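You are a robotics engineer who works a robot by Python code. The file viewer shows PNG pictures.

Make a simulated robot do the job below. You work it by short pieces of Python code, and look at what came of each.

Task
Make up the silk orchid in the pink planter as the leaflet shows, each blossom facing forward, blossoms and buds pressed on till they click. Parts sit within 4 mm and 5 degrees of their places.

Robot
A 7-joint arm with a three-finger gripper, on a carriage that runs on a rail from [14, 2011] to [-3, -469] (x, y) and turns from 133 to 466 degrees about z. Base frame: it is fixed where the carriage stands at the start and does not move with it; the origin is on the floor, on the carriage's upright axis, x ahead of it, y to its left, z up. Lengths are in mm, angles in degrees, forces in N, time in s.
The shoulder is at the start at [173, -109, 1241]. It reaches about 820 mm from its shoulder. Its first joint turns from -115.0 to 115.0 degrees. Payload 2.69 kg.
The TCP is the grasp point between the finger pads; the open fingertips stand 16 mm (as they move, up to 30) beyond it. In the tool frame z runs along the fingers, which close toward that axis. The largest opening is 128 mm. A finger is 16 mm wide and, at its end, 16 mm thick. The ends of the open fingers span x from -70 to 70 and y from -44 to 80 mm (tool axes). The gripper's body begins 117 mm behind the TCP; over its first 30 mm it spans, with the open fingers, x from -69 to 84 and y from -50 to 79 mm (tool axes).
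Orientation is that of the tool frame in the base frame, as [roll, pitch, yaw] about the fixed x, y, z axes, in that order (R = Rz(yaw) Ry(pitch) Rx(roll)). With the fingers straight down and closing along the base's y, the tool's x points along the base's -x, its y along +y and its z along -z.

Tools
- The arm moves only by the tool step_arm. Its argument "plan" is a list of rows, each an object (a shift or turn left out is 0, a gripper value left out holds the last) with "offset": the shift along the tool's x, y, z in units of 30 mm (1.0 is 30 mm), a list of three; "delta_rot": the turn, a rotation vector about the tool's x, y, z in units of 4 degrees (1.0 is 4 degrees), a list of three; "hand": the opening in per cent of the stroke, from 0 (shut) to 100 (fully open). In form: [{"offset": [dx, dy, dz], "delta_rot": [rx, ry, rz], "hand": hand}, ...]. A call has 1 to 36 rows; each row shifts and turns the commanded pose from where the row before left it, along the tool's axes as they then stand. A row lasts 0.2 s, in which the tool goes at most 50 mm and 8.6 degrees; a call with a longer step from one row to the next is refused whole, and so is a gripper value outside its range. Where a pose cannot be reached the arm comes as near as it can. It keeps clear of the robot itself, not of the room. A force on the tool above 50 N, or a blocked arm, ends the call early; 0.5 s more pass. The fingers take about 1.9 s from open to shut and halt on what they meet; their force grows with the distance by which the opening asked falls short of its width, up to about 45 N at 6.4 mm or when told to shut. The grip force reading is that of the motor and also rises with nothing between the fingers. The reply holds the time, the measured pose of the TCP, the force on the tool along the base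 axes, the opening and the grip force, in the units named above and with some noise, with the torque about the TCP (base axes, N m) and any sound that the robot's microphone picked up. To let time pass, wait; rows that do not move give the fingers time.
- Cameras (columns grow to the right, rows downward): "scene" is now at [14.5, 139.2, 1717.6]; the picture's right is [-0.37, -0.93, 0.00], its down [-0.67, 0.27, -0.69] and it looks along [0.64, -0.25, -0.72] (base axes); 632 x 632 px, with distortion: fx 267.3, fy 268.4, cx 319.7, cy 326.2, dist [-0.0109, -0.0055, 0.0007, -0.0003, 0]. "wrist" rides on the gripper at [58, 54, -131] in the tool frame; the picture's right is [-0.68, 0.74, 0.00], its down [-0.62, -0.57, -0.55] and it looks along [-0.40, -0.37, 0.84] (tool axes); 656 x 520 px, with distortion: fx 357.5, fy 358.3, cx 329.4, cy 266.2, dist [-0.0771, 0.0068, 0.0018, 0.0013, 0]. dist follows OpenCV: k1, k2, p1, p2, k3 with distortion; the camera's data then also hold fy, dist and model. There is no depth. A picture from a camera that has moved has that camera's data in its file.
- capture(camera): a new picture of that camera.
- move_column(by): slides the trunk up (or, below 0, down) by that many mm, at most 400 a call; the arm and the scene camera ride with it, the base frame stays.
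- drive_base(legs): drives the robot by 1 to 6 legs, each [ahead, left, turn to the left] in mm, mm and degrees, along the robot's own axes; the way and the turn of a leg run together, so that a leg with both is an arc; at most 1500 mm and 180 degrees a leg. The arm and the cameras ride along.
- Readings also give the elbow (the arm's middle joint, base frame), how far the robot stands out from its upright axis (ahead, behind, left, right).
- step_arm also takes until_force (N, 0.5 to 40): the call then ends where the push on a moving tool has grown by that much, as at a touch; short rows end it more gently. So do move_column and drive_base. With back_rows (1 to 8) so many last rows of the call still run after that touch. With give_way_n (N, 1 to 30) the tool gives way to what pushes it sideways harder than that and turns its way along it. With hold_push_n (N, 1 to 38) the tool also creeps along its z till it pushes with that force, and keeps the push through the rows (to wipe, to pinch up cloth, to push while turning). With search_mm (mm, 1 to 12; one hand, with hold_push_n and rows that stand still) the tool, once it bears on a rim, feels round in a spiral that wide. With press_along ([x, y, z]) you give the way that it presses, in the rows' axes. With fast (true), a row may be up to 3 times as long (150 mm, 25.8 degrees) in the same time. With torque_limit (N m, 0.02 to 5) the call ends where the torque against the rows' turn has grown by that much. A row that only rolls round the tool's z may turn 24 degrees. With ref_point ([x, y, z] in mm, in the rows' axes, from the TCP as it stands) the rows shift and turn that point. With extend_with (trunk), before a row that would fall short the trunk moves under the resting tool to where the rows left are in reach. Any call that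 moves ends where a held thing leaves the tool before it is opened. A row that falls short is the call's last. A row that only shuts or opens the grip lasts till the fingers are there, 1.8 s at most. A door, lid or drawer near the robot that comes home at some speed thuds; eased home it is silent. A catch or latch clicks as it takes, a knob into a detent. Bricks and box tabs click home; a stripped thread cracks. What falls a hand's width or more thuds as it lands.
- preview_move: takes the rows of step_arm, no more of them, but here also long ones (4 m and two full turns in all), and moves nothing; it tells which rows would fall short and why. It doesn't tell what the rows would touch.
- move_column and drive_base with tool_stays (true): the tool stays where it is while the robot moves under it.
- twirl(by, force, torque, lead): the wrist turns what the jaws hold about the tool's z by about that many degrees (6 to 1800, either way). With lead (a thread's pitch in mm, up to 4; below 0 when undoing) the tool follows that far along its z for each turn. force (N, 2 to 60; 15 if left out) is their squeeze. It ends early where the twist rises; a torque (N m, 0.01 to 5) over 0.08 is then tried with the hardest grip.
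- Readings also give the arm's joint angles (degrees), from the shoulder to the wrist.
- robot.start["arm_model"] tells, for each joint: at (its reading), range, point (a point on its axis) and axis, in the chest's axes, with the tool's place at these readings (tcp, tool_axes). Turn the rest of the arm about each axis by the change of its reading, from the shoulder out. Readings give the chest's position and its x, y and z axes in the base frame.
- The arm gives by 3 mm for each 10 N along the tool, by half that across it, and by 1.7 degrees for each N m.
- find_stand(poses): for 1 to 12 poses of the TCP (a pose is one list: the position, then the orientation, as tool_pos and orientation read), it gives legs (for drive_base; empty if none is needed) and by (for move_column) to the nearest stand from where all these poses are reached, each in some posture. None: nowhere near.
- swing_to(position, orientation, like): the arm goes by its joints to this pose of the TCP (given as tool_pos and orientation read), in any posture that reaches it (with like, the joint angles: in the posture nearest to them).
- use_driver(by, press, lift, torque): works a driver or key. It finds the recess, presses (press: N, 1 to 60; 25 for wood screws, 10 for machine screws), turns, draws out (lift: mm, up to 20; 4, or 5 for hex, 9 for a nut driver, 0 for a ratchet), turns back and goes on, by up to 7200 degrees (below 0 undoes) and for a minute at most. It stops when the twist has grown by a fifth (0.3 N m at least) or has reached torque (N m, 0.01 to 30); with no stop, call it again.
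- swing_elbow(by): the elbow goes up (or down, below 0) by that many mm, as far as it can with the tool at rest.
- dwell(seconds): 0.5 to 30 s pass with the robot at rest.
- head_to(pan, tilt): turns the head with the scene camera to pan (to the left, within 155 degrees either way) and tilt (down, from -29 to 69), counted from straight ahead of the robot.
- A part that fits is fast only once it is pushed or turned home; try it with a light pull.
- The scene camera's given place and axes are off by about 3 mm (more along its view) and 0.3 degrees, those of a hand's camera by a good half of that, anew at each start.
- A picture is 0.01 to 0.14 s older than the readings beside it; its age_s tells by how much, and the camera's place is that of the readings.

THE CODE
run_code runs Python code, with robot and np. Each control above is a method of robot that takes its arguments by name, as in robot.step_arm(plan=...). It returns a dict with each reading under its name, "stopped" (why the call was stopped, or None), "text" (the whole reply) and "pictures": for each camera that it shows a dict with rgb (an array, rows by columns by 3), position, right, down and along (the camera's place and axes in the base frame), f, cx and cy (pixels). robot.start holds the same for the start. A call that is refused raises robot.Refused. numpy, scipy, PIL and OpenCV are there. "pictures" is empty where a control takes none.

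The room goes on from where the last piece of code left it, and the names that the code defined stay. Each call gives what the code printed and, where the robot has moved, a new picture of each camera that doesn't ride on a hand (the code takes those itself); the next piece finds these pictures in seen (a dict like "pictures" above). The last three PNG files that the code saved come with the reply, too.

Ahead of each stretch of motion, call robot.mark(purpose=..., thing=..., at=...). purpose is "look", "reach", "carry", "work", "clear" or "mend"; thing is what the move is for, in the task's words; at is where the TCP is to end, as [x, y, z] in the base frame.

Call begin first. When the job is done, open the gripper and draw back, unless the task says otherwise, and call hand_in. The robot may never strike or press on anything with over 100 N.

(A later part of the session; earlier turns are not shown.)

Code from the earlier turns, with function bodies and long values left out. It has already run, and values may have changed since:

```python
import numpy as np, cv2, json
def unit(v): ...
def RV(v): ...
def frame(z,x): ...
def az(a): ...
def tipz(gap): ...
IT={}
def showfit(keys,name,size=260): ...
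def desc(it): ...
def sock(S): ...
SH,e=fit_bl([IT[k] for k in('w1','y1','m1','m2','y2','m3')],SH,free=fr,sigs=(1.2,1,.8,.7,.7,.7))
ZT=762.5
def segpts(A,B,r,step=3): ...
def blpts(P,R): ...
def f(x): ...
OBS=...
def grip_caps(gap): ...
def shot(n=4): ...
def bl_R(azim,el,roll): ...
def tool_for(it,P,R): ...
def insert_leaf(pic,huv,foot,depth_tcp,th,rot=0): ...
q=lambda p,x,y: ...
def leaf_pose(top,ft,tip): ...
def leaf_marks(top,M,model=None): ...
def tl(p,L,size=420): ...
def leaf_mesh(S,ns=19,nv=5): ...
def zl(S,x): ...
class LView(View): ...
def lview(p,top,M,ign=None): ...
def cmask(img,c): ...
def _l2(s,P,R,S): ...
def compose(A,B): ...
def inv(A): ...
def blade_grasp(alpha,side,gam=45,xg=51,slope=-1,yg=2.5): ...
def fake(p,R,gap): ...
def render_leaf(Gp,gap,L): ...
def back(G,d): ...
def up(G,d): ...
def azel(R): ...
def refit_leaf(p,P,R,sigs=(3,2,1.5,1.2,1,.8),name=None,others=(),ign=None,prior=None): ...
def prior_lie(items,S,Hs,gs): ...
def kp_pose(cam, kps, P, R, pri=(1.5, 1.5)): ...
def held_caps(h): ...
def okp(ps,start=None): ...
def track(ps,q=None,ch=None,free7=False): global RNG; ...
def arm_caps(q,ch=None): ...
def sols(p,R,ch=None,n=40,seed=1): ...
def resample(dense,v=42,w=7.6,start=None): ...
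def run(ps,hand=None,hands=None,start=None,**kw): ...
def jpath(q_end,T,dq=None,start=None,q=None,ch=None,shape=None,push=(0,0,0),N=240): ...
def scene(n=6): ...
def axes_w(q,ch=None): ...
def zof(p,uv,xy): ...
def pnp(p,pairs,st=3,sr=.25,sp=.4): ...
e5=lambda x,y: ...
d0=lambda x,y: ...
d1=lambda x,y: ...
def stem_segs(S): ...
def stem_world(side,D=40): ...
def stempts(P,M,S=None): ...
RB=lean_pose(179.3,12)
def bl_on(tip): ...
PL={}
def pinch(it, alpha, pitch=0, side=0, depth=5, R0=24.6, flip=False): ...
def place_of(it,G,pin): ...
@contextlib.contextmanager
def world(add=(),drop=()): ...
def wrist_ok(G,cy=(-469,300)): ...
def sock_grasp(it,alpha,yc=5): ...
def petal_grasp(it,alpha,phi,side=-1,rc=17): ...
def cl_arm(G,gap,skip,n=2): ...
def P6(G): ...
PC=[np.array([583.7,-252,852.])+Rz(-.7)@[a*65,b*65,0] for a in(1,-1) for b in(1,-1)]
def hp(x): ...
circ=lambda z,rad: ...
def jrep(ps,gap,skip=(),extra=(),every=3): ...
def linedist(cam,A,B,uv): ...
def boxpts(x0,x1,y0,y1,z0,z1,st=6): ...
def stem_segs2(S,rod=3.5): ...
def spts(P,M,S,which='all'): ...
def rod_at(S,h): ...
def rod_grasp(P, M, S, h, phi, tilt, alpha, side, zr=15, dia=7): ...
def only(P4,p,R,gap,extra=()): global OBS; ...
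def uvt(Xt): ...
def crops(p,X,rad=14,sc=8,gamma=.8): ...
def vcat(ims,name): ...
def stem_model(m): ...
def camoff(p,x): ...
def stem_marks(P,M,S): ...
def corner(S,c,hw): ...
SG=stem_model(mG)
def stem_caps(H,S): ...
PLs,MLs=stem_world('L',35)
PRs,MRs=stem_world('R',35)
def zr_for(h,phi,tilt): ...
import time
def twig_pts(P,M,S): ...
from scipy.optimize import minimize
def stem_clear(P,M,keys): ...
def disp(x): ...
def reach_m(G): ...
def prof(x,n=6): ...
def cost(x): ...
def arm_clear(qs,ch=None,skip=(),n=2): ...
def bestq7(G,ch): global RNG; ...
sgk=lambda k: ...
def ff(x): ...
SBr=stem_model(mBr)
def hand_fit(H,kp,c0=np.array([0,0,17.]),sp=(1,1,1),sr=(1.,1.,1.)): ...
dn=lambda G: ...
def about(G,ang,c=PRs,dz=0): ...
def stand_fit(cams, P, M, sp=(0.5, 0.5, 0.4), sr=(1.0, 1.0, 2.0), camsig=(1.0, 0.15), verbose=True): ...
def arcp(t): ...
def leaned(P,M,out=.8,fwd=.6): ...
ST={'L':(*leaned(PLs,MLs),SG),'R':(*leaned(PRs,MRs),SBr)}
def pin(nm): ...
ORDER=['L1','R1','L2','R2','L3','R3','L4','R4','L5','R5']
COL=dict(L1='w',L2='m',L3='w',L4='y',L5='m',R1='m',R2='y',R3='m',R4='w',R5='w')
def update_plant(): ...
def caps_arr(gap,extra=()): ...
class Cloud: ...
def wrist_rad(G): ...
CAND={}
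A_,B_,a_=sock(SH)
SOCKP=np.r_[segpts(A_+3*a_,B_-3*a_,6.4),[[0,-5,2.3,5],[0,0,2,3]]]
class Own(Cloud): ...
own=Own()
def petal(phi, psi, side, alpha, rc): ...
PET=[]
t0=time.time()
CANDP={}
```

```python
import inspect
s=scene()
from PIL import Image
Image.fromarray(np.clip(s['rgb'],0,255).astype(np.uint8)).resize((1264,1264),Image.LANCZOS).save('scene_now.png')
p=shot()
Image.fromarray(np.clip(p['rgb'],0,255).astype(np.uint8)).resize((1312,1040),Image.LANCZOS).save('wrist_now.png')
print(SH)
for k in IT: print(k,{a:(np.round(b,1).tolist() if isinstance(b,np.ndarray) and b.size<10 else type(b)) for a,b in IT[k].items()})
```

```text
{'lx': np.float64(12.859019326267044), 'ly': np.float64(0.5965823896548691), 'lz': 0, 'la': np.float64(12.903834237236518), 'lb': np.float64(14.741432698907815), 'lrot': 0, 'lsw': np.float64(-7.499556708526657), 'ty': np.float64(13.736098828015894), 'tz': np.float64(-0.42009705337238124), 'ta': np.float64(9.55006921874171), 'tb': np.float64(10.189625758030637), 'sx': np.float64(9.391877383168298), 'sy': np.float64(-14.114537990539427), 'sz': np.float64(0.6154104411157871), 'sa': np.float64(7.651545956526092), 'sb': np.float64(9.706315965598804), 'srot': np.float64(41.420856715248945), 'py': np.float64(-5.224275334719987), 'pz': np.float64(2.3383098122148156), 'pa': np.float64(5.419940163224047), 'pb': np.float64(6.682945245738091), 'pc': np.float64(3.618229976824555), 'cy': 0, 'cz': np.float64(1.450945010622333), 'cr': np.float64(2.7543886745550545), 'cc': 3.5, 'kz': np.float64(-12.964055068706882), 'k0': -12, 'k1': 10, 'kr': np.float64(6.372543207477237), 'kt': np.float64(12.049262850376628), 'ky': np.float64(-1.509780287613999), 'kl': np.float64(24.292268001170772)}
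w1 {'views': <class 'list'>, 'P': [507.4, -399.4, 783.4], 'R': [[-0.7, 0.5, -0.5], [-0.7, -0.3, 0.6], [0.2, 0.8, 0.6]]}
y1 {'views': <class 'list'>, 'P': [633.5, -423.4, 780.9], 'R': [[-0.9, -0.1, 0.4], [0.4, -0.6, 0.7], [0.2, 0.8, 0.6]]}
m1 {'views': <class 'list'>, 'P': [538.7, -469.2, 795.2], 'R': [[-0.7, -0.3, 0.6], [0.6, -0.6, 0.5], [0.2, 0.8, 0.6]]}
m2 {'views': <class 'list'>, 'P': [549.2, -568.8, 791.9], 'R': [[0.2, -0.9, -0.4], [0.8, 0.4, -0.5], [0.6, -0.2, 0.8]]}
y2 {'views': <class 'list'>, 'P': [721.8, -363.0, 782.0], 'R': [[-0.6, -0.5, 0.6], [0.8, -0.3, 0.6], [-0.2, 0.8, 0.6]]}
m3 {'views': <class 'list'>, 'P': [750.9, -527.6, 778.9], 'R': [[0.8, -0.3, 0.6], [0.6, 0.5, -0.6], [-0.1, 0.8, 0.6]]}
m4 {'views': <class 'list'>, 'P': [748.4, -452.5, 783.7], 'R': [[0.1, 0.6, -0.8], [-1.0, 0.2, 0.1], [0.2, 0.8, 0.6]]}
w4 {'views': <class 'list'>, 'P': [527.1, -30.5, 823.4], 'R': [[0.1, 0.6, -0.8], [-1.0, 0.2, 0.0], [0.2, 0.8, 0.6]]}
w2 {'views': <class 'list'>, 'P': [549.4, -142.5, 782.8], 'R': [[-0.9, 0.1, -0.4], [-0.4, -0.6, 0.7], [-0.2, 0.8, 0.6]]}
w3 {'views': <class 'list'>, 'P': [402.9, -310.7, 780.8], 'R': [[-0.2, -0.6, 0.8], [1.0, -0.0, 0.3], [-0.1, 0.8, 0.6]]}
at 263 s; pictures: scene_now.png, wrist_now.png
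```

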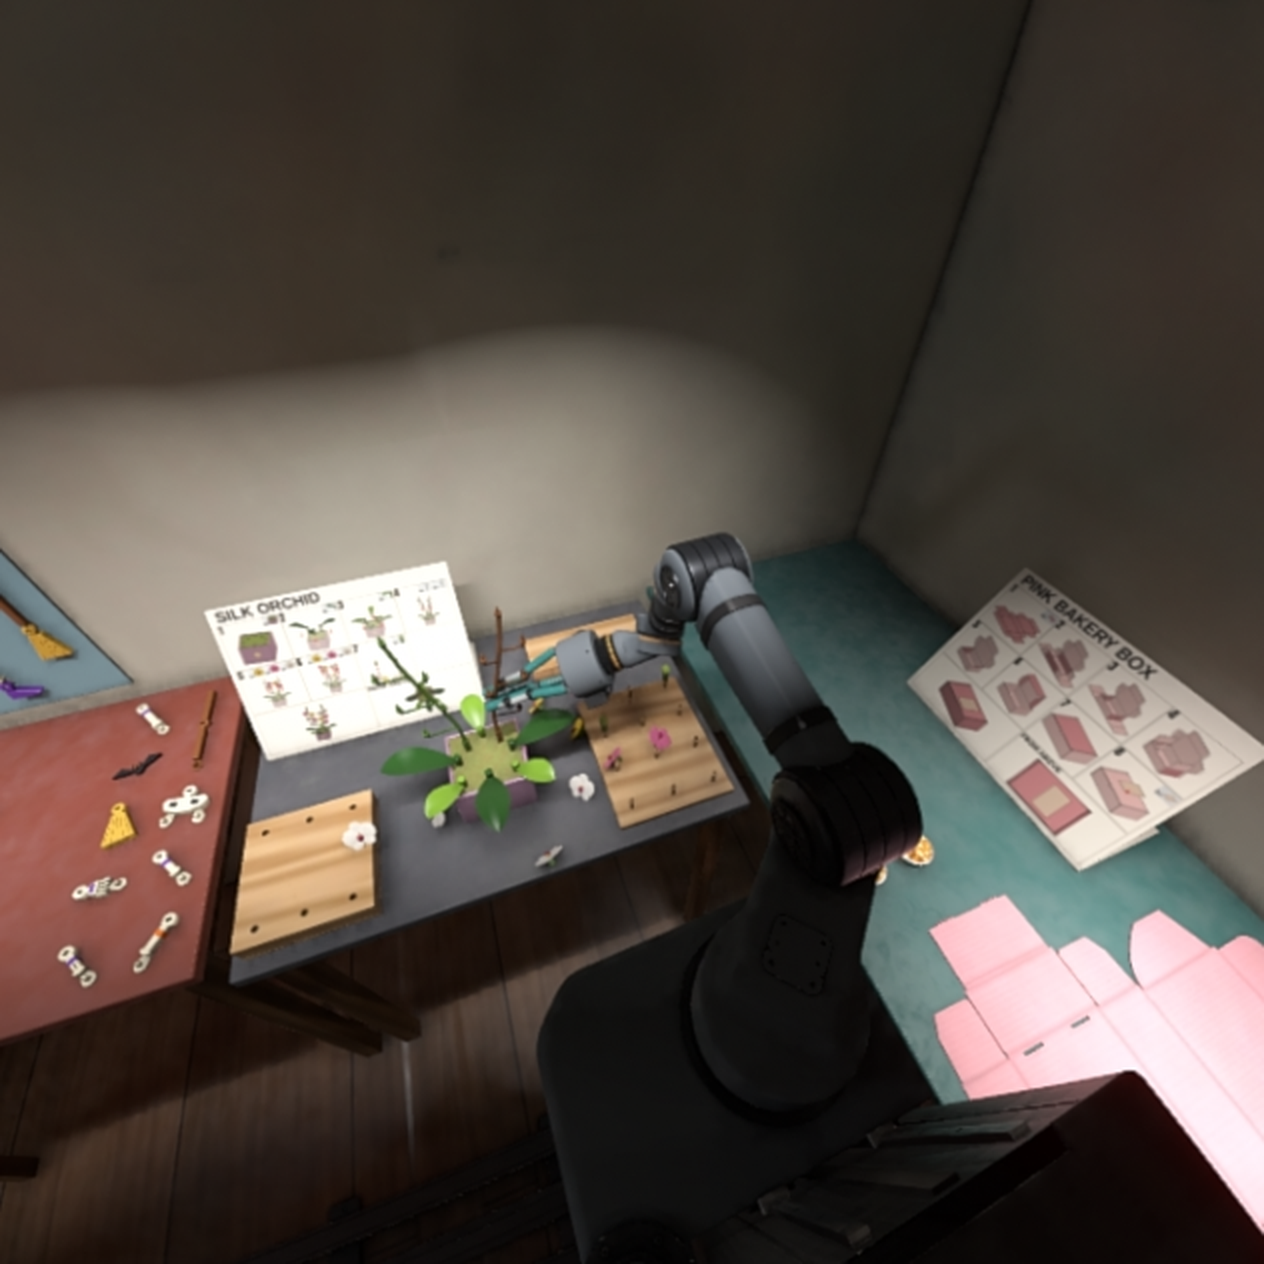

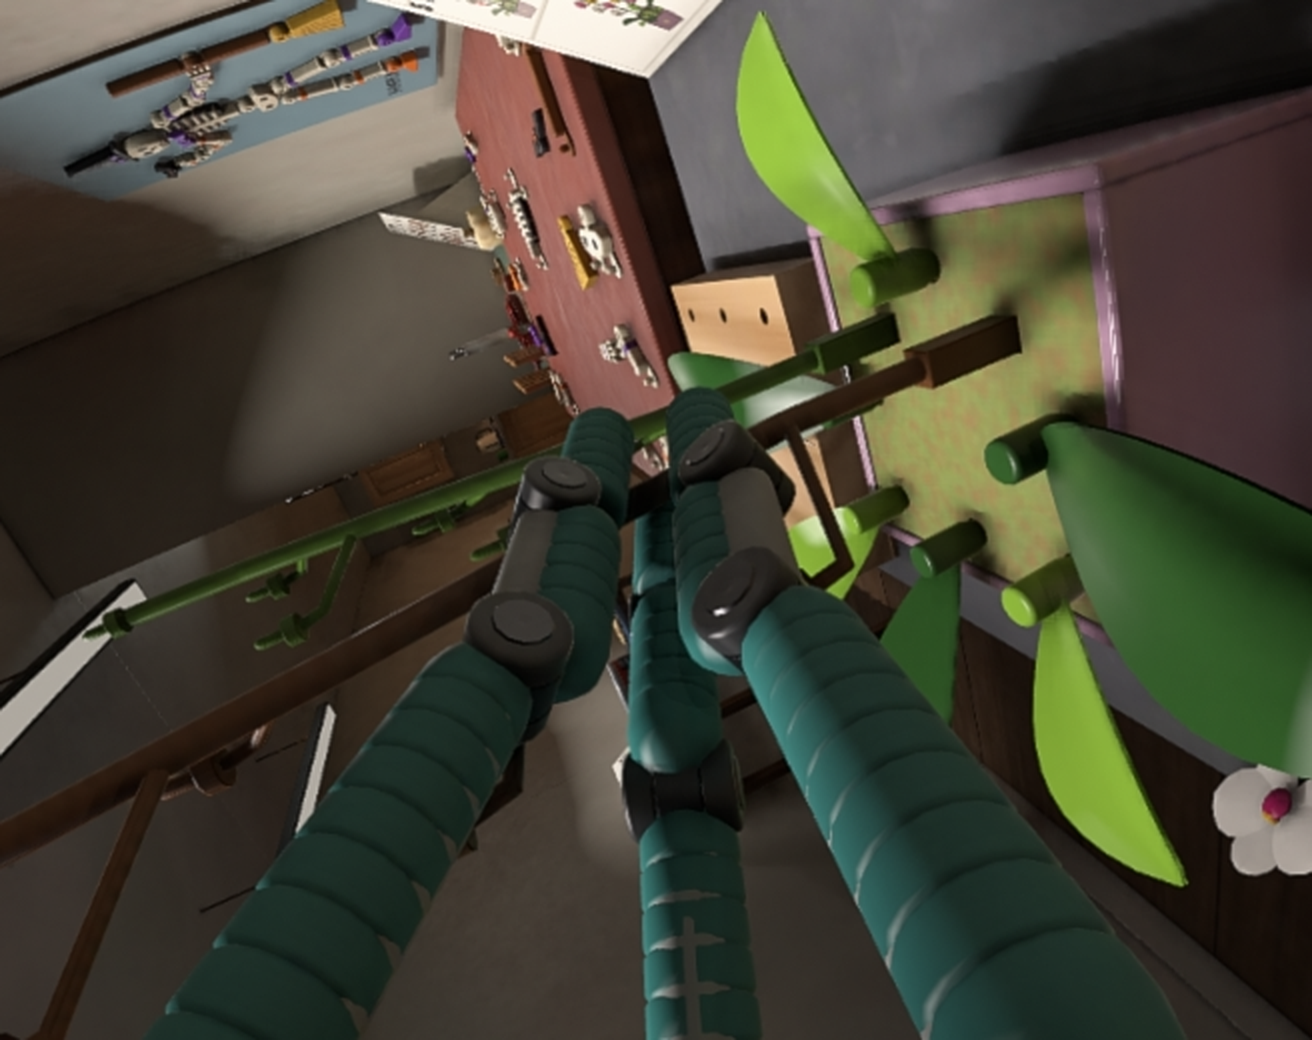

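```python
print({k:len(IT[k]['views']) for k in IT}); print(list(OBS))
showfit(['w1','w2','w3','w4','y1'],'f1.png',220); showfit(['y2','m1','m2','m3','m4'],'f2.png',220)
```

```text
{'w1': 3, 'y1': 3, 'm1': 3, 'm2': 2, 'y2': 4, 'm3': 2, 'm4': 3, 'w4': 4, 'w2': 3, 'w3': 2}
['planter', 'leafboard', 'block', 'pegboard', 'leaflet', 'leafR', 'leafF', 'leafL', 'w1', 'y1', 'm1', 'm2', 'y2', 'm3', 'm4', 'w2', 'w3', 'w4', 'leafB', 'leafFR', 'pegs', 'bud1', 'bud2', 'teal', 'wall', 'leafFL', 'stemL', 'stemR']
at 263 s; pictures: f1.png, f2.png
```

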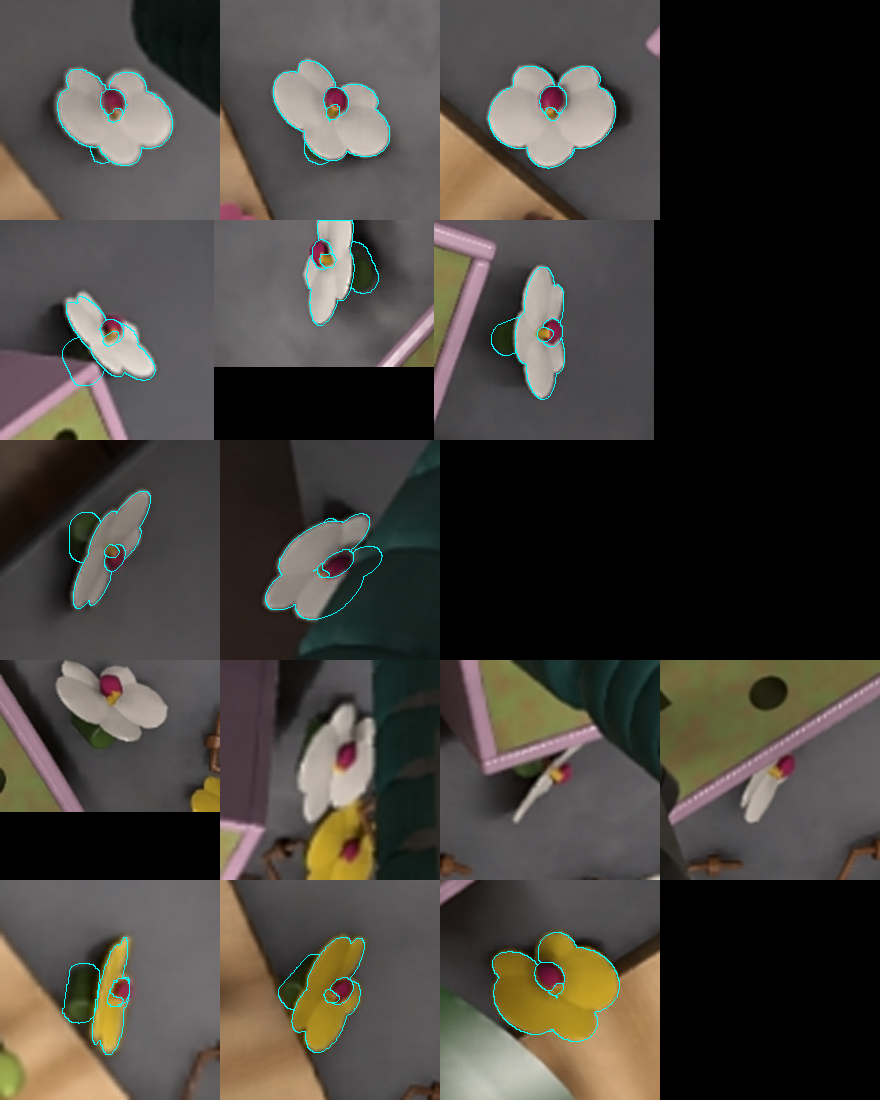

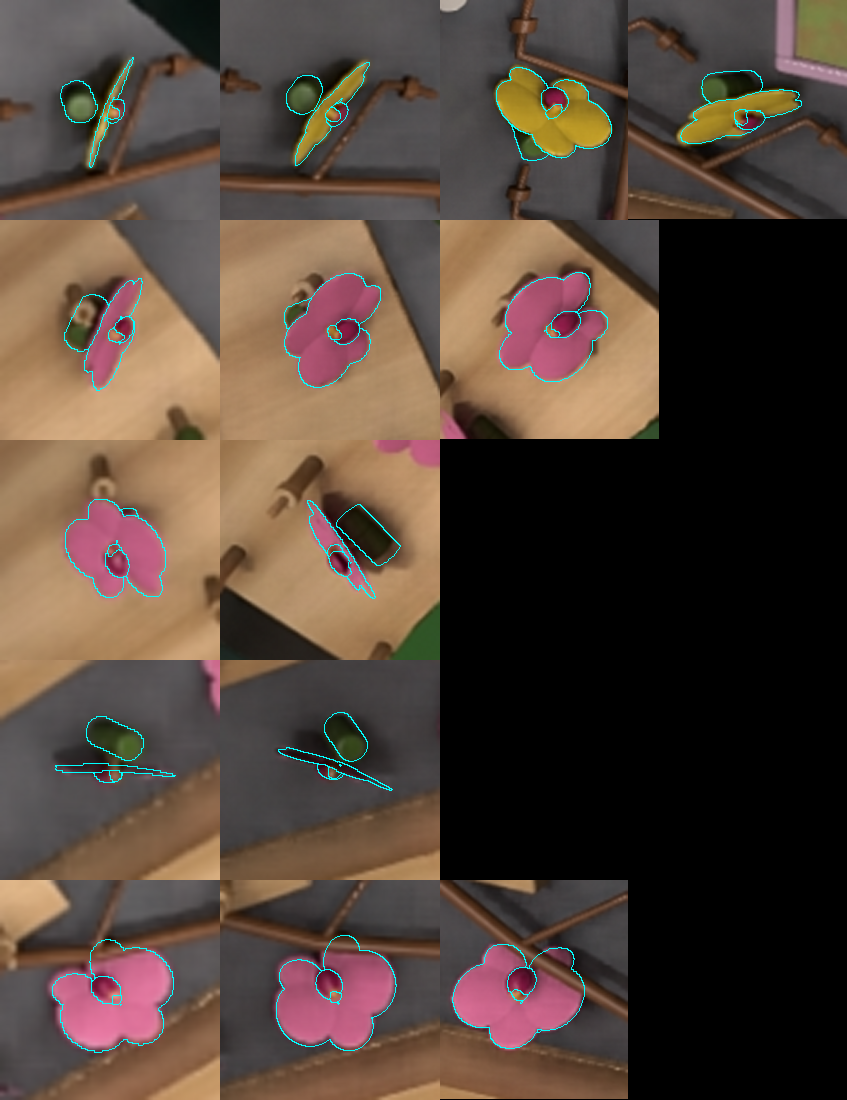

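```python
import time
def fib(n):
    i=np.arange(n)+.5; z=1-2*i/n; ph=i*np.pi*(3-5**.5); r_=np.sqrt(1-z*z); return np.c_[r_*np.cos(ph),r_*np.sin(ph),z]
BS=np.array([b for b in fib(1500) if b[1]>-.3 and b[2]>-.5 and abs(b[2])<.97])
def pinchb(b,flip,alpha,depth=3,R0=24.6):
    # in the blossom's frame; b: direction from the fingers toward the wrist. flip False: third finger on the face's side
    Z=np.array([0,0,1.]); f=unit(Z-b*b[2]); f=-f if flip else f
    R=frame(-b,f)@frame([0,0,1],az(alpha)).T; r=(R0+8)/.866
    return -R@(-az(alpha)*r/2+np.array([0,0,tipz(58)-depth])),R
_capc={}
def caps_arr(gap,extra=()):
    if not extra and gap in _capc: return _capc[gap]
    C_=list(grip_caps(gap))+list(extra); o=([c[0] for c in C_],np.array([c[1] for c in C_]),np.array([c[2] for c in C_]),np.array([c[3] for c in C_]))
    if not extra: _capc[gap]=o
    return o
def near(keys,P,rad=380):
    c=Cloud(keys); m=np.linalg.norm(c.P[:,:3]-P,axis=1)<rad; c.P=c.P[m]; c.k=c.k[m]; return c
BLS=list(IT)
print(len(BS),ORDER,COL,{k:len(v) for k,v in OBS.items()})
c=near([k for k in OBS if k!='w1'],IT['w1']['P']); t=time.time()
for b in BS[:50]: r_=c(compose((IT['w1']['P'],IT['w1']['R']),pinchb(b,0,90)),66)
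print((time.time()-t)/50,r_)
import os; print(os.cpu_count())
try:
    import numba; print('numba')
except Exception as e: print(e)
from scipy.spatial import cKDTree
```

```text
691 ['L1', 'R1', 'L2', 'R2', 'L3', 'R3', 'L4', 'R4', 'L5', 'R5'] {'L1': 'w', 'L2': 'm', 'L3': 'w', 'L4': 'y', 'L5': 'm', 'R1': 'm', 'R2': 'y', 'R3': 'm', 'R4': 'w', 'R5': 'w'} {'planter': 3024, 'leafboard': 4888, 'block': 6052, 'pegboard': 8530, 'leaflet': 6624, 'leafR': 457, 'leafF': 457, 'leafL': 457, 'w1': 127, 'y1': 127, 'm1': 127, 'm2': 127, 'y2': 127, 'm3': 127, 'm4': 127, 'w2': 127, 'w3': 127, 'w4': 127, 'leafB': 457, 'leafFR': 457, 'pegs': 144, 'bud1': 10, 'bud2': 10, 'teal': 1832, 'wall': 2550, 'leafFL': 457, 'stemL': 241, 'stemR': 242}
0.015015120506286622 (-32.2, 'leafF', 'wrist')
2
No module named 'numba'
at 263 s; pictures: none, as the robot has not moved
```

```python
for k,v in OBS.items(): print(k,np.unique(v[:,3].round(1)),v[:,:3].min(0).round(),v[:,:3].max(0).round())
print(PC)
_sph={}
def gsph(gap):
    if gap not in _sph:
        S_=[];N_=[]
        for nm,A,B,r in grip_caps(gap):
            n=int(np.ceil(np.linalg.norm(B-A)/(r*.55)))+1
            for t in np.linspace(0,1,n): S_.append(np.r_[A+(B-A)*t,r]); N_.append(nm)
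        _sph[gap]=(np.array(S_),np.array(N_))
    return _sph[gap]
class Fast:
    def __init__(s,keys,more=None):
        D=[(k,(OBS if k in OBS else PL)[k]) for k in keys]+list((more or {}).items()); P=np.concatenate([d[1] for d in D]); K=np.concatenate([[d[0]]*len(d[1]) for d in D]); rr_=np.ceil(P[:,3]*2-1e-6)/2
        s.T=[(r,cKDTree(P[rr_==r,:3]),K[rr_==r]) for r in np.unique(rr_)]
    def pts(s,X,r,lab=False):
        c=np.where(X[:,0]>378-r*.7,X[:,2]-ZT-r,99.); L=np.full(len(X),'table',dtype=object) if lab else None
        for r0,t,K in s.T:
            for big in(0,1):
                m=np.where((r>16)==big)[0]
                if not len(m): continue
                d,i=t.query(X[m],distance_upper_bound=(75 if big else 38)); d=d-r0-r[m]; w=d<c[m]; c[m[w]]=d[w]
                if lab: L[m[w]]=K[i[w]]
        return (c,L) if lab else c
    def __call__(s,Gs,gap,sel=None,extra=None):
        S_,N_=gsph(gap)
        if sel is not None: S_=S_[sel(N_)]
        if extra is not None: S_=np.r_[S_,extra]
        P=np.array([g[0] for g in Gs]); R=np.array([g[1] for g in Gs]); X=P[:,None]+np.einsum('nij,kj->nki',R,S_[:,:3])
        return s.pts(X.reshape(-1,3),np.tile(S_[:,3],len(Gs))).reshape(len(Gs),-1).min(1).clip(max=22)
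    def why(s,Gs,gap,extra=None,n=3):
        S_,N_=gsph(gap)
        if extra is not None: S_=np.r_[S_,extra]; N_=np.r_[N_,['held']*len(extra)]
        best={}
        for j,(p,R) in enumerate(Gs):
            c,L=s.pts(p+S_[:,:3]@R.T,S_[:,3],True)
            for i in np.argsort(c)[:40]:
                if L[i] not in best or c[i]<best[L[i]][0]: best[L[i]]=(round(float(c[i]),1),str(L[i]),str(N_[i]),j)
        return sorted(best.values())[:n]
F=Fast([k for k in OBS if k!='w1']); Gs=[compose((IT['w1']['P'],IT['w1']['R']),pinchb(b,0,90)) for b in BS]; t=time.time(); c=F(Gs,66); print(time.time()-t,len(gsph(66)[0]),(c>1).sum(),F.why([Gs[c.argmax()]],66))
```

```text
planter [0.] [ 518. -318.  762.] [ 649. -186.  854.]
leafboard [0.] [411. -44. 762.] [623. 160. 802.]
block [0.] [ 789. -633.  762.] [ 890. -374.  803.]
pegboard [0.] [ 410. -661.  762.] [ 698. -442.  775.]
leaflet [1.2] [ 778. -265.  762.] [ 936.  153. 1024.]
leafR [1.5 6. ] [ 555. -416.  820.] [ 609. -297.  899.]
leafF [1.5 6. ] [ 419. -278.  820.] [ 539. -224.  899.]
leafL [1.5 6. ] [ 558. -208.  820.] [611. -88. 899.]
w1 [2. 4. 6.] [ 487. -417.  764.] [ 528. -381.  802.]
y1 [2. 4. 6.] [ 612. -440.  762.] [ 655. -407.  800.]
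m1 [2. 4. 6.] [ 520. -489.  776.] [ 557. -449.  814.]
m2 [2. 4. 6.] [ 527. -589.  778.] [ 571. -548.  806.]
y2 [2. 4. 6.] [ 703. -382.  763.] [ 741. -344.  801.]
m3 [2. 4. 6.] [ 731. -547.  760.] [ 770. -509.  798.]
m4 [2. 4. 6.] [ 735. -476.  764.] [ 762. -429.  803.]
w2 [2. 4. 6.] [ 528. -159.  764.] [ 571. -126.  802.]
w3 [2. 4. 6.] [ 388. -333.  762.] [ 418. -288.  800.]
w4 [2. 4. 6.] [513. -54. 804.] [541.  -7. 843.]
leafB [1.5 6. ] [ 628. -274.  820.] [ 709. -232.  887.]
leafFR [1.5 6. ] [ 479. -355.  820.] [ 540. -295.  886.]
pegs [2.  4.3] [ 440. -632.  775.] [ 680. -472.  807.]
bud1 [6.  8.5] [ 601. -472.  800.] [ 601. -472.  835.]
bud2 [6.  8.5] [ 680. -633.  800.] [ 680. -633.  835.]
teal [0.] [ 500. -900.  778.] [ 976. -703.  797.]
wall [0.] [ 985. -900.  760.] [ 985. -308. 1090.]
leafFL [1.5 6. ] [ 481. -209.  820.] [ 541. -148.  886.]
stemL [1.8 2.5 3.5 4.5 6.5] [ 590. -225.  819.] [ 610. -149. 1151.]
stemR [1.8 2.5 3.5 4.5 6.5] [ 588. -356.  819.] [ 610. -280. 1151.]
[array([ 649.49, -187.8 ,  852.  ]), array([ 647.9 , -317.79,  852.  ]), array([ 519.5 , -186.21,  852.  ]), array([ 517.91, -316.2 ,  852.  ])]
0.9109616279602051 228 43 [(9.2, 'table', 'tip330', 0), (12.8, 'pegboard', 'tip330', 0), (12.9, 'leafR', 'prox210', 0)]
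at 263 s; pictures: none, as the robot has not moved
```

```python
GR=[(i,fl,al) for i in range(len(BS)) for fl in(0,1) for al in(90,210,330)]
GB=[pinchb(BS[i],fl,al,depth=2.5) for i,fl,al in GR]
def staged(F,tests,idx,th=-3):
    c=np.full(len(idx),22.); live=np.arange(len(idx))
    for fn_,gap,sel in tests:
        if not len(live): break
        c[live]=np.minimum(c[live],F([fn_(idx[j]) for j in live],gap,sel)); live=live[c[live]>th]
    return c
tips=lambda N:np.char.startswith(N,'tip')
PK={}; t=time.time()
def pickscan(k,gone=(),GB_=None,op=65,cl=58):
    GB_=GB_ or GB; B0=(IT[k]['P'],IT[k]['R']); F=Fast([a for a in OBS if a!=k and a not in gone]); Gw=[compose(B0,g) for g in GB_]
    wr=np.array([wrist_rad(g) for g in Gw]); idx=np.where((wr<736)&(np.array([g[1][2,2] for g in Gw])<-.05))[0]; c=np.full(len(GB_),-99.)
    c[idx]=staged(F,[(lambda j:Gw[j],op,tips),(lambda j:Gw[j],op,None),(lambda j:Gw[j],cl,tips),(lambda j:back(Gw[j],20),op,None),(lambda j:back(Gw[j],50),op,None)],idx); return c
for k in BLS:
    PK[k]=pickscan(k); j=PK[k].argmax(); G=compose((IT[k]['P'],IT[k]['R']),GB[j]); print(k,(PK[k]>0).sum(),(PK[k]>2).sum(),PK[k].max().round(1),GR[j],BS[GR[j][0]].round(2),'world b',(-G[1][:,2]).round(2),round(time.time()-t))
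```

```text
w1 148 100 9.5 (480, 0, 90) [ 0.22  0.97 -0.03] world b [ 0.35 -0.51  0.79] 3
y1 34 0 1.9 (627, 0, 90) [ 0.41  0.84 -0.36] world b [-0.6  -0.59  0.53] 4
m1 366 259 9.8 (533, 0, 90) [ 0.25  0.96 -0.15] world b [-0.53 -0.46  0.71] 8
m2 0 0 -0.1 (50, 1, 90) [ 0.36 -0.28  0.89] world b [ 0.02 -0.24  0.97] 9
y2 185 148 9.0 (464, 0, 90) [-0.21  0.98  0.  ] world b [-0.41 -0.42  0.81] 11
m3 5 0 0.8 (217, 1, 210) [-0.24  0.8   0.55] world b [-0.1  -0.03  0.99] 12
m4 14 4 4.6 (11, 1, 90) [0.13 0.27 0.95] world b [-0.63 -0.01  0.77] 12
w4 440 345 14.7 (241, 0, 330) [0.31 0.81 0.5 ] world b [ 0.09 -0.14  0.99] 17
w2 0 0 -1.9 (107, 0, 90) [0.14 0.61 0.78] world b [-0.37  0.14  0.92] 18
w3 435 315 8.1 (657, 0, 90) [-0.15  0.89 -0.43] world b [-0.83 -0.3   0.48] 21
at 263 s; pictures: none, as the robot has not moved
```

```python
PLC={}; t=time.time()
STATIC=['planter','leaflet','leafR','leafF','leafL','leafB','leafFR','leafFL','stemL','stemR','teal','wall','leafboard','block']
def placescan(nm,before,GB_=None,op=63,cl=58):
    GB_=GB_ or GB; B0=bl_on(pin(nm)); F=Fast(STATIC+list(before)); Gw=[compose(B0,g) for g in GB_]
    wr=np.array([wrist_rad(g) for g in Gw]); idx=np.where(wr<736)[0]; c=np.full(len(GB_),-99.)
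    c[idx]=staged(F,[(lambda j:Gw[j],op,tips),(lambda j:Gw[j],op,None),(lambda j:up(Gw[j],8),cl,None),(lambda j:up(Gw[j],16),cl,None),(lambda j:back(Gw[j],15),op,None),(lambda j:back(Gw[j],35),op,None)],idx); return c
for i,nm in enumerate(ORDER):
    PLC[nm]=placescan(nm,ORDER[:i]); print(nm,(PLC[nm]>0).sum(),(PLC[nm]>3).sum(),round(time.time()-t))
for k in BLS:
    for nm in ORDER:
        if COL[nm]==k[0]:
            c=np.minimum(PK[k],PLC[nm]); j=c.argmax(); print(k,nm,'best %.1f'%c[j],'pick %.1f place %.1f'%(PK[k][j],PLC[nm][j]),GR[j][1:],'place az/el',np.round(azel(RB@GB[j][1])),'pick az/el',np.round(azel(IT[k]['R']@GB[j][1])),'n>1.5',(c>1.5).sum())
```

```text
L1 822 543 15
R1 822 440 26
L2 940 599 37
R2 823 249 46
L3 857 504 56
R3 784 489 63
L4 2233 1962 71
R4 1857 1560 77
L5 2339 1952 85
R5 2276 1914 92
w1 L1 best 4.3 pick 4.3 place 6.9 (0, 90) place az/el [-160.   58.] pick az/el [152.  84.] n>1.5 18
w1 L3 best 0.0 pick 0.0 place 0.0 (0, 90) place az/el [-142.   48.] pick az/el [-168.   71.] n>1.5 0
w1 R4 best 4.3 pick 4.3 place 15.1 (0, 90) place az/el [-160.   58.] pick az/el [152.  84.] n>1.5 68
w1 R5 best 5.5 pick 5.5 place 5.6 (0, 90) place az/el [-89.  69.] pick az/el [-76.  63.] n>1.5 63
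y1 R2 best -0.5 pick 0.9 place -0.5 (0, 330) place az/el [-101.   66.] pick az/el [-151.   67.] n>1.5 0
y1 L4 best 1.6 pick 1.6 place 7.0 (0, 90) place az/el [-85.  64.] pick az/el [-148.   60.] n>1.5 6
m1 R1 best 4.0 pick 4.0 place 4.6 (0, 90) place az/el [-178.   59.] pick az/el [-10.  78.] n>1.5 41
m1 L2 best 9.5 pick 9.5 place 16.2 (1, 330) place az/el [-160.   58.] pick az/el [37. 84.] n>1.5 129
m1 R3 best 7.8 pick 7.8 place 8.1 (1, 90) place az/el [-151.   59.] pick az/el [96. 86.] n>1.5 104
m1 L5 best 1.6 pick 2.0 place 1.6 (0, 90) place az/el [176.  56.] pick az/el [-5. 73.] n>1.5 3
m2 R1 best -2.5 pick -2.5 place -2.1 (0, 90) place az/el [-164.   -5.] pick az/el [-91.  71.] n>1.5 0
m2 L2 best -0.1 pick -0.1 place 2.4 (1, 90) place az/el [-160.   -5.] pick az/el [-86.  76.] n>1.5 0
m2 R3 best -0.1 pick -0.1 place 1.6 (1, 90) place az/el [-160.   -5.] pick az/el [-86.  76.] n>1.5 0
m2 L5 best -0.6 pick -0.6 place 11.4 (0, 90) place az/el [-160.   -5.] pick az/el [-86.  76.] n>1.5 0
y2 R2 best 2.0 pick 8.3 place 2.0 (1, 90) place az/el [157.  61.] pick az/el [20. 87.] n>1.5 7
y2 L4 best 9.0 pick 9.0 place 11.9 (0, 90) place az/el [150.  69.] pick az/el [-136.   84.] n>1.5 117
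m3 R1 best -1.6 pick -1.3 place -1.6 (1, 210) place az/el [134.  61.] pick az/el [-153.   78.] n>1.5 0
m3 L2 best -2.5 pick -2.0 place -2.5 (1, 90) place az/el [150.  69.] pick az/el [148.  84.] n>1.5 0
m3 R3 best -0.9 pick -0.9 place -0.9 (0, 90) place az/el [-21.  81.] pick az/el [110.  55.] n>1.5 0
m3 L5 best 0.8 pick 0.8 place 6.5 (1, 210) place az/el [147.  64.] pick az/el [-161.   84.] n>1.5 0
m4 R1 best 1.4 pick 1.4 place 2.5 (0, 90) place az/el [-132.   57.] pick az/el [-88.  77.] n>1.5 0
m4 L2 best 4.6 pick 4.6 place 12.0 (1, 90) place az/el [-172.   28.] pick az/el [-179.   51.] n>1.5 4
m4 R3 best 4.3 pick 4.6 place 4.3 (1, 90) place az/el [-172.   28.] pick az/el [-179.   51.] n>1.5 2
m4 L5 best 0.8 pick 0.8 place 2.4 (1, 90) place az/el [177.  28.] pick az/el [167.  49.] n>1.5 0
w4 L1 best 6.6 pick 7.0 place 6.6 (0, 90) place az/el [178.  -3.] pick az/el [-178.   21.] n>1.5 51
w4 L3 best 2.7 pick 2.7 place 3.3 (0, 90) place az/el [170.  61.] pick az/el [115.  75.] n>1.5 42
w4 R4 best 11.5 pick 12.6 place 11.5 (0, 330) place az/el [-148.   64.] pick az/el [-56.  85.] n>1.5 260
w4 R5 best 11.9 pick 12.4 place 11.9 (1, 90) place az/el [-161.   40.] pick az/el [-158.   66.] n>1.5 245
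w2 L1 best -1.9 pick -1.9 place 11.3 (0, 90) place az/el [-169.   50.] pick az/el [160.  67.] n>1.5 0
w2 L3 best -1.9 pick -1.9 place -1.7 (0, 90) place az/el [-169.   50.] pick az/el [160.  67.] n>1.5 0
w2 R4 best -1.9 pick -1.9 place 15.0 (0, 90) place az/el [-169.   50.] pick az/el [160.  67.] n>1.5 0
w2 R5 best -1.9 pick -1.9 place 5.0 (0, 90) place az/el [-169.   50.] pick az/el [160.  67.] n>1.5 0
w3 L1 best 3.8 pick 5.5 place 3.8 (1, 90) place az/el [136.  71.] pick az/el [-136.   78.] n>1.5 26
w3 L3 best 6.0 pick 6.0 place 6.1 (1, 90) place az/el [157.  61.] pick az/el [-32.  86.] n>1.5 144
w3 R4 best 7.6 pick 7.6 place 8.0 (1, 90) place az/el [139.  76.] pick az/el [-159.   76.] n>1.5 174
w3 R5 best 1.7 pick 1.7 place 2.0 (1, 90) place az/el [-19.  74.] pick az/el [178.  48.] n>1.5 3
at 263 s; pictures: none, as the robot has not moved
```

```python
def bdir(a,e): return RB.T@np.array([np.cos(np.radians(e))*np.cos(np.radians(a)),np.cos(np.radians(e))*np.sin(np.radians(a)),np.sin(np.radians(e))])
def pickposes(k,g): G=compose((IT[k]['P'],IT[k]['R']),g); return G,[G,back(G,15),back(G,35),back(G,60)]
def placeposes(nm,g): G=compose(bl_on(pin(nm)),g); return G,[G,back(G,12),back(G,30)],[up(G,8),up(G,16)]
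def score(Fp,Fq,k,nm,g,op=65):
    G,A=pickposes(k,g); H,B,C_=placeposes(nm,g)
    return min(Fp(A,op).min(),Fp([G],58,tips).min(),738-wrist_rad(G)),min(Fq(B,63).min(),Fq(C_,58).min())
def refine(k,nm,gone,before,top=4,dep=2.5):
    Fp=Fast([a for a in OBS if a!=k and a not in gone]); Fq=Fast(STATIC+list(before)); pk=pickscan(k,gone); c=np.minimum(pk,PLC[nm]); seen_=[]; out=[]
    for j in np.argsort(-c)[:60]:
        i,fl,al=GR[j]
        if any(fl==f_ and al==a_ and BS[i]@b_>.95 for f_,a_,b_ in seen_): continue
        seen_.append((fl,al,BS[i])); x0=np.array(azel(RB@GB[j][1]))
        r=minimize(lambda x:-min(score(Fp,Fq,k,nm,pinchb(bdir(*x),fl,al,dep))),x0,method='Nelder-Mead',options=dict(initial_simplex=[x0,x0+[6,0],x0+[0,4]],maxfev=45)); g=pinchb(bdir(*r.x),fl,al,dep)
        G,A=pickposes(k,g); H,B,C_=placeposes(nm,g)
        print(' ',k,nm,'%.1f'%-r.fun,(fl,al),'place',r.x.round(),'pick',np.round(azel(G[1])),'wr %.0f'%wrist_rad(G),Fp.why(A,65,n=2),Fq.why(B+C_,62,n=2)); out.append((-r.fun,fl,al,r.x))
        if len(seen_)>=top: break
    return out
PLAN=[('m1','R1'),('w4','L1'),('m4','L2'),('y2','R2'),('w3','L3'),('m2','R3'),('y1','L4'),('w1','R4'),('m3','L5'),('w2','R5')]
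t=time.time(); REF={}
for i,(k,nm) in enumerate(PLAN):
    REF[k,nm]=refine(k,nm,[a for a,b in PLAN[:i]],[b for a,b in PLAN[:i]]); print(round(time.time()-t))
```

```text
m1 R1 3.2 (0, 90) place [-180.   62.] pick [-27.  78.] wr 610 [(3.2, 'leafR', 'k2_90', 2), (3.3, 'pegboard', 'tip210', 0)] [(3.5, 'stemR', 'k1_210', 0), (174.9, 'table', 'tip90', 1)]
  m1 R1 3.2 (0, 330) place [-180.   62.] pick [-27.  78.] wr 610 [(3.2, 'leafR', 'k2_330', 2), (3.3, 'pegboard', 'tip90', 0)] [(3.5, 'stemR', 'k1_90', 0), (174.9, 'table', 'tip330', 1)]
  m1 R1 3.2 (0, 210) place [-180.   62.] pick [-27.  78.] wr 610 [(3.2, 'leafR', 'k2_210', 2), (3.3, 'pegboard', 'tip330', 0)] [(3.5, 'stemR', 'k1_330', 0), (174.9, 'table', 'tip210', 1)]
  m1 R1 3.2 (0, 210) place [-124.   67.] pick [-163.   77.] wr 491 [(3.2, 'leafR', 'k2_210', 1), (7.3, 'pegboard', 'tip90', 0)] [(1.2, 'stemR', 'tip330', 4), (207.1, 'table', 'tip90', 2)]
7
  w4 L1 12.5 (0, 330) place [176.   4.] pick [178.  27.] wr 270 [(14.6, 'leafboard', 'tip210', 0), (57.1, 'table', 'k1_90', 0)] [(13.1, 'stemL', 'tip90', 4), (99.0, 'table', 'palm', 0)]
  w4 L1 12.5 (0, 90) place [176.   4.] pick [178.  27.] wr 270 [(14.6, 'leafboard', 'tip330', 0), (57.1, 'table', 'k1_210', 0)] [(13.1, 'stemL', 'tip210', 4), (99.0, 'table', 'palm', 0)]
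  w4 L1 12.5 (0, 210) place [176.   4.] pick [178.  27.] wr 270 [(14.6, 'leafboard', 'tip90', 0), (57.1, 'table', 'k1_330', 0)] [(13.1, 'stemL', 'tip330', 4), (99.0, 'table', 'palm', 0)]
  w4 L1 6.3 (0, 210) place [-158.   59.] pick [-151.   85.] wr 487 [(6.7, 'leafboard', 'tip210', 0), (64.5, 'table', 'tip90', 1)] [(5.7, 'stemL', 'k1_90', 4), (190.2, 'table', 'tip210', 2)]
13
  m4 L2 9.5 (1, 90) place [-177.   23.] pick [176.  45.] wr 553 [(9.5, 'table', 'tip210', 0), (12.6, 'pegs', 'k2_210', 0)] [(10.0, 'stemL', 'tip90', 1), (99.0, 'table', 'wrist', 0)]
  m4 L2 9.5 (1, 330) place [-177.   23.] pick [176.  45.] wr 553 [(9.5, 'table', 'tip90', 0), (12.1, 'leafR', 'palm', 1)] [(10.0, 'stemL', 'tip330', 1), (99.0, 'table', 'wrist', 0)]
  m4 L2 1.6 (0, 90) place [-132.   57.] pick [-88.  77.] wr 736 [(1.6, 'm3', 'k1_330', 0), (2.6, 'pegboard', 'tip90', 0)] [(3.5, 'stemL', 'k1_210', 1), (17.5, 'stemR', 'k2_330', 4)]
  m4 L2 1.6 (0, 210) place [-132.   57.] pick [-88.  77.] wr 736 [(1.6, 'm3', 'k1_90', 0), (2.6, 'pegboard', 'tip210', 0)] [(3.4, 'stemR', 'camera', 0), (3.5, 'stemL', 'k1_330', 1)]
16
  y2 R2 2.5 (1, 210) place [150.  60.] pick [-29.  85.] wr 735 [(6.6, 'table', 'tip90', 0), (18.8, 'block', 'k1_90', 0)] [(2.7, 'L2', 'tip90', 0), (16.5, 'stemR', 'tip330', 0)]
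  y2 R2 2.6 (1, 90) place [150.  60.] pick [-27.  85.] wr 735 [(6.6, 'table', 'tip330', 0), (18.8, 'block', 'k1_330', 0)] [(2.8, 'L2', 'tip330', 1), (7.7, 'stemL', 'camera', 0)]
  y2 R2 2.5 (1, 330) place [150.  60.] pick [-29.  85.] wr 735 [(6.6, 'table', 'tip210', 0), (18.8, 'block', 'k1_210', 0)] [(2.7, 'L2', 'tip210', 0), (16.5, 'stemR', 'tip90', 0)]
  y2 R2 1.3 (0, 330) place [-174.   61.] pick [107.  76.] wr 718 [(1.9, 'table', 'tip210', 0), (15.2, 'leafB', 'k2_210', 3)] [(1.7, 'L2', 'tip90', 0), (11.9, 'stemR', 'tip210', 0)]
19
  w3 L3 6.1 (1, 90) place [159.  60.] pick [-17.  85.] wr 412 [(6.4, 'table', 'tip330', 0), (9.7, 'leafF', 'k2_210', 2)] [(6.3, 'L2', 'tip210', 0), (7.2, 'stemL', 'mid90', 1)]
  w3 L3 6.1 (1, 210) place [159.  60.] pick [-17.  85.] wr 412 [(6.4, 'table', 'tip90', 0), (9.7, 'leafF', 'k2_330', 2)] [(6.3, 'L2', 'tip330', 0), (7.2, 'stemL', 'mid210', 1)]
  w3 L3 6.1 (1, 330) place [159.  60.] pick [-17.  85.] wr 412 [(6.4, 'table', 'tip210', 0), (9.7, 'leafF', 'k2_90', 2)] [(6.3, 'L2', 'tip90', 0), (7.2, 'stemL', 'mid330', 1)]
  w3 L3 6.2 (1, 90) place [111.  76.] pick [-150.   70.] wr 301 [(7.2, 'table', 'tip330', 0)] [(6.3, 'L2', 'tip210', 0), (9.2, 'stemL', 'k1_210', 0)]
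22
  m2 R3 0.3 (1, 330) place [-155.   -8.] pick [-66.  78.] wr 609 [(0.3, 'pegboard', 'tip90', 0), (0.3, 'pegs', 'tip210', 0)] [(1.4, 'stemR', 'tip210', 4), (5.5, 'R2', 'tip90', 0)]
  m2 R3 0.3 (1, 90) place [-155.   -8.] pick [-66.  78.] wr 609 [(0.3, 'pegboard', 'tip210', 0), (0.3, 'pegs', 'tip330', 0)] [(1.4, 'stemR', 'tip330', 4), (5.5, 'R2', 'tip210', 0)]
  m2 R3 0.3 (1, 210) place [-155.   -8.] pick [-66.  78.] wr 609 [(0.3, 'pegboard', 'tip330', 0), (0.3, 'pegs', 'tip90', 0)] [(1.4, 'stemR', 'tip90', 4), (5.5, 'R2', 'tip330', 0)]
  m2 R3 0.4 (0, 90) place [-155.   -8.] pick [-68.  78.] wr 584 [(0.4, 'pegboard', 'tip330', 0), (2.9, 'pegs', 'tip210', 0)] [(2.0, 'stemR', 'tip210', 4), (6.4, 'R2', 'tip330', 0)]
25
  y1 L4 1.8 (0, 330) place [-79.  64.] pick [-146.   58.] wr 514 [(1.8, 'table', 'tip210', 0), (2.1, 'pegboard', 'tip90', 0)] [(6.2, 'stemL', 'k1_90', 0), (22.6, 'stemR', 'k1_210', 0)]
  y1 L4 1.8 (0, 90) place [-79.  64.] pick [-146.   58.] wr 514 [(1.8, 'table', 'tip330', 0), (2.1, 'pegboard', 'tip210', 0)] [(6.2, 'stemL', 'k1_210', 0), (22.6, 'stemR', 'k1_330', 0)]
  y1 L4 1.8 (0, 210) place [-79.  64.] pick [-146.   58.] wr 514 [(1.8, 'table', 'tip90', 0), (2.1, 'pegboard', 'tip330', 0)] [(6.2, 'stemL', 'k1_330', 0), (22.6, 'stemR', 'k1_90', 0)]
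  y1 L4 1.8 (1, 210) place [-173.   26.] pick [64. 51.] wr 707 [(1.8, 'bud1', 'tip210', 0), (1.8, 'planter', 'prox330', 2)] [(13.9, 'stemL', 'tip90', 4), (99.0, 'table', 'wrist', 0)]
28
  w1 R4 6.5 (0, 210) place [-153.   57.] pick [-178.   82.] wr 458 [(6.5, 'leafFR', 'k2_210', 2), (6.9, 'table', 'tip210', 0)] [(13.6, 'R3', 'tip90', 0), (14.9, 'stemR', 'k1_90', 0)]
  w1 R4 6.5 (0, 90) place [-153.   57.] pick [-178.   82.] wr 458 [(6.5, 'leafFR', 'k2_90', 2), (6.9, 'table', 'tip90', 0)] [(13.6, 'R3', 'tip330', 0), (14.9, 'stemR', 'k1_330', 0)]
  w1 R4 6.5 (0, 330) place [-153.   57.] pick [-178.   82.] wr 458 [(6.5, 'leafFR', 'k2_330', 2), (6.9, 'table', 'tip330', 0)] [(13.6, 'R3', 'tip210', 0), (14.9, 'stemR', 'k1_210', 0)]
  w1 R4 5.1 (0, 330) place [-102.   70.] pick [-77.  67.] wr 526 [(5.5, 'leafFR', 'k2_330', 0), (5.8, 'leafR', 'k2_90', 2)] [(5.6, 'stemR', 'k1_210', 0), (13.3, 'R3', 'tip210', 0)]
32
  m3 L5 1.5 (1, 210) place [144.  65.] pick [-173.   83.] wr 705 [(1.5, 'block', 'k1_330', 0), (1.5, 'pegboard', 'tip210', 0)] [(6.8, 'L4', 'tip330', 0), (16.9, 'stemL', 'tip330', 4)]
  m3 L5 1.5 (1, 90) place [144.  65.] pick [-173.   83.] wr 705 [(1.5, 'block', 'k1_210', 0), (1.5, 'pegboard', 'tip90', 0)] [(6.8, 'L4', 'tip210', 0), (16.9, 'stemL', 'tip210', 4)]
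  m3 L5 1.5 (1, 330) place [144.  65.] pick [-173.   83.] wr 705 [(1.5, 'block', 'k1_90', 0), (1.5, 'pegboard', 'tip330', 0)] [(6.8, 'L4', 'tip90', 0), (16.9, 'stemL', 'tip90', 4)]
  m3 L5 0.5 (0, 330) place [61. 66.] pick [152.  53.] wr 603 [(0.6, 'table', 'tip90', 0), (1.8, 'block', 'tip330', 0)] [(0.8, 'stemL', 'k1_210', 1), (9.0, 'L4', 'tip210', 0)]
34
  w2 R5 -1.7 (0, 210) place [-167.   49.] pick [161.  65.] wr 431 [(-1.7, 'leafL', 'k2_330', 2), (-1.7, 'table', 'tip210', 0)] [(6.2, 'R4', 'tip330', 0), (15.3, 'stemR', 'tip330', 4)]
  w2 R5 -1.7 (0, 330) place [-167.   49.] pick [161.  65.] wr 431 [(-1.7, 'leafL', 'k2_90', 2), (-1.7, 'table', 'tip330', 0)] [(6.2, 'R4', 'tip90', 0), (15.3, 'stemR', 'tip90', 4)]
  w2 R5 -1.7 (0, 90) place [-167.   49.] pick [161.  65.] wr 431 [(-1.7, 'leafL', 'k2_210', 2), (-1.7, 'table', 'tip90', 0)] [(6.2, 'R4', 'tip210', 0), (15.3, 'stemR', 'tip210', 4)]
  w2 R5 2.0 (0, 90) place [178.  -1.] pick [115.  24.] wr 433 [(2.0, 'table', 'tip210', 0), (2.9, 'leafboard', 'k2_210', 3)] [(2.5, 'R4', 'tip330', 0), (25.3, 'stemR', 'tip210', 0)]
37
at 263 s; pictures: none, as the robot has not moved
```

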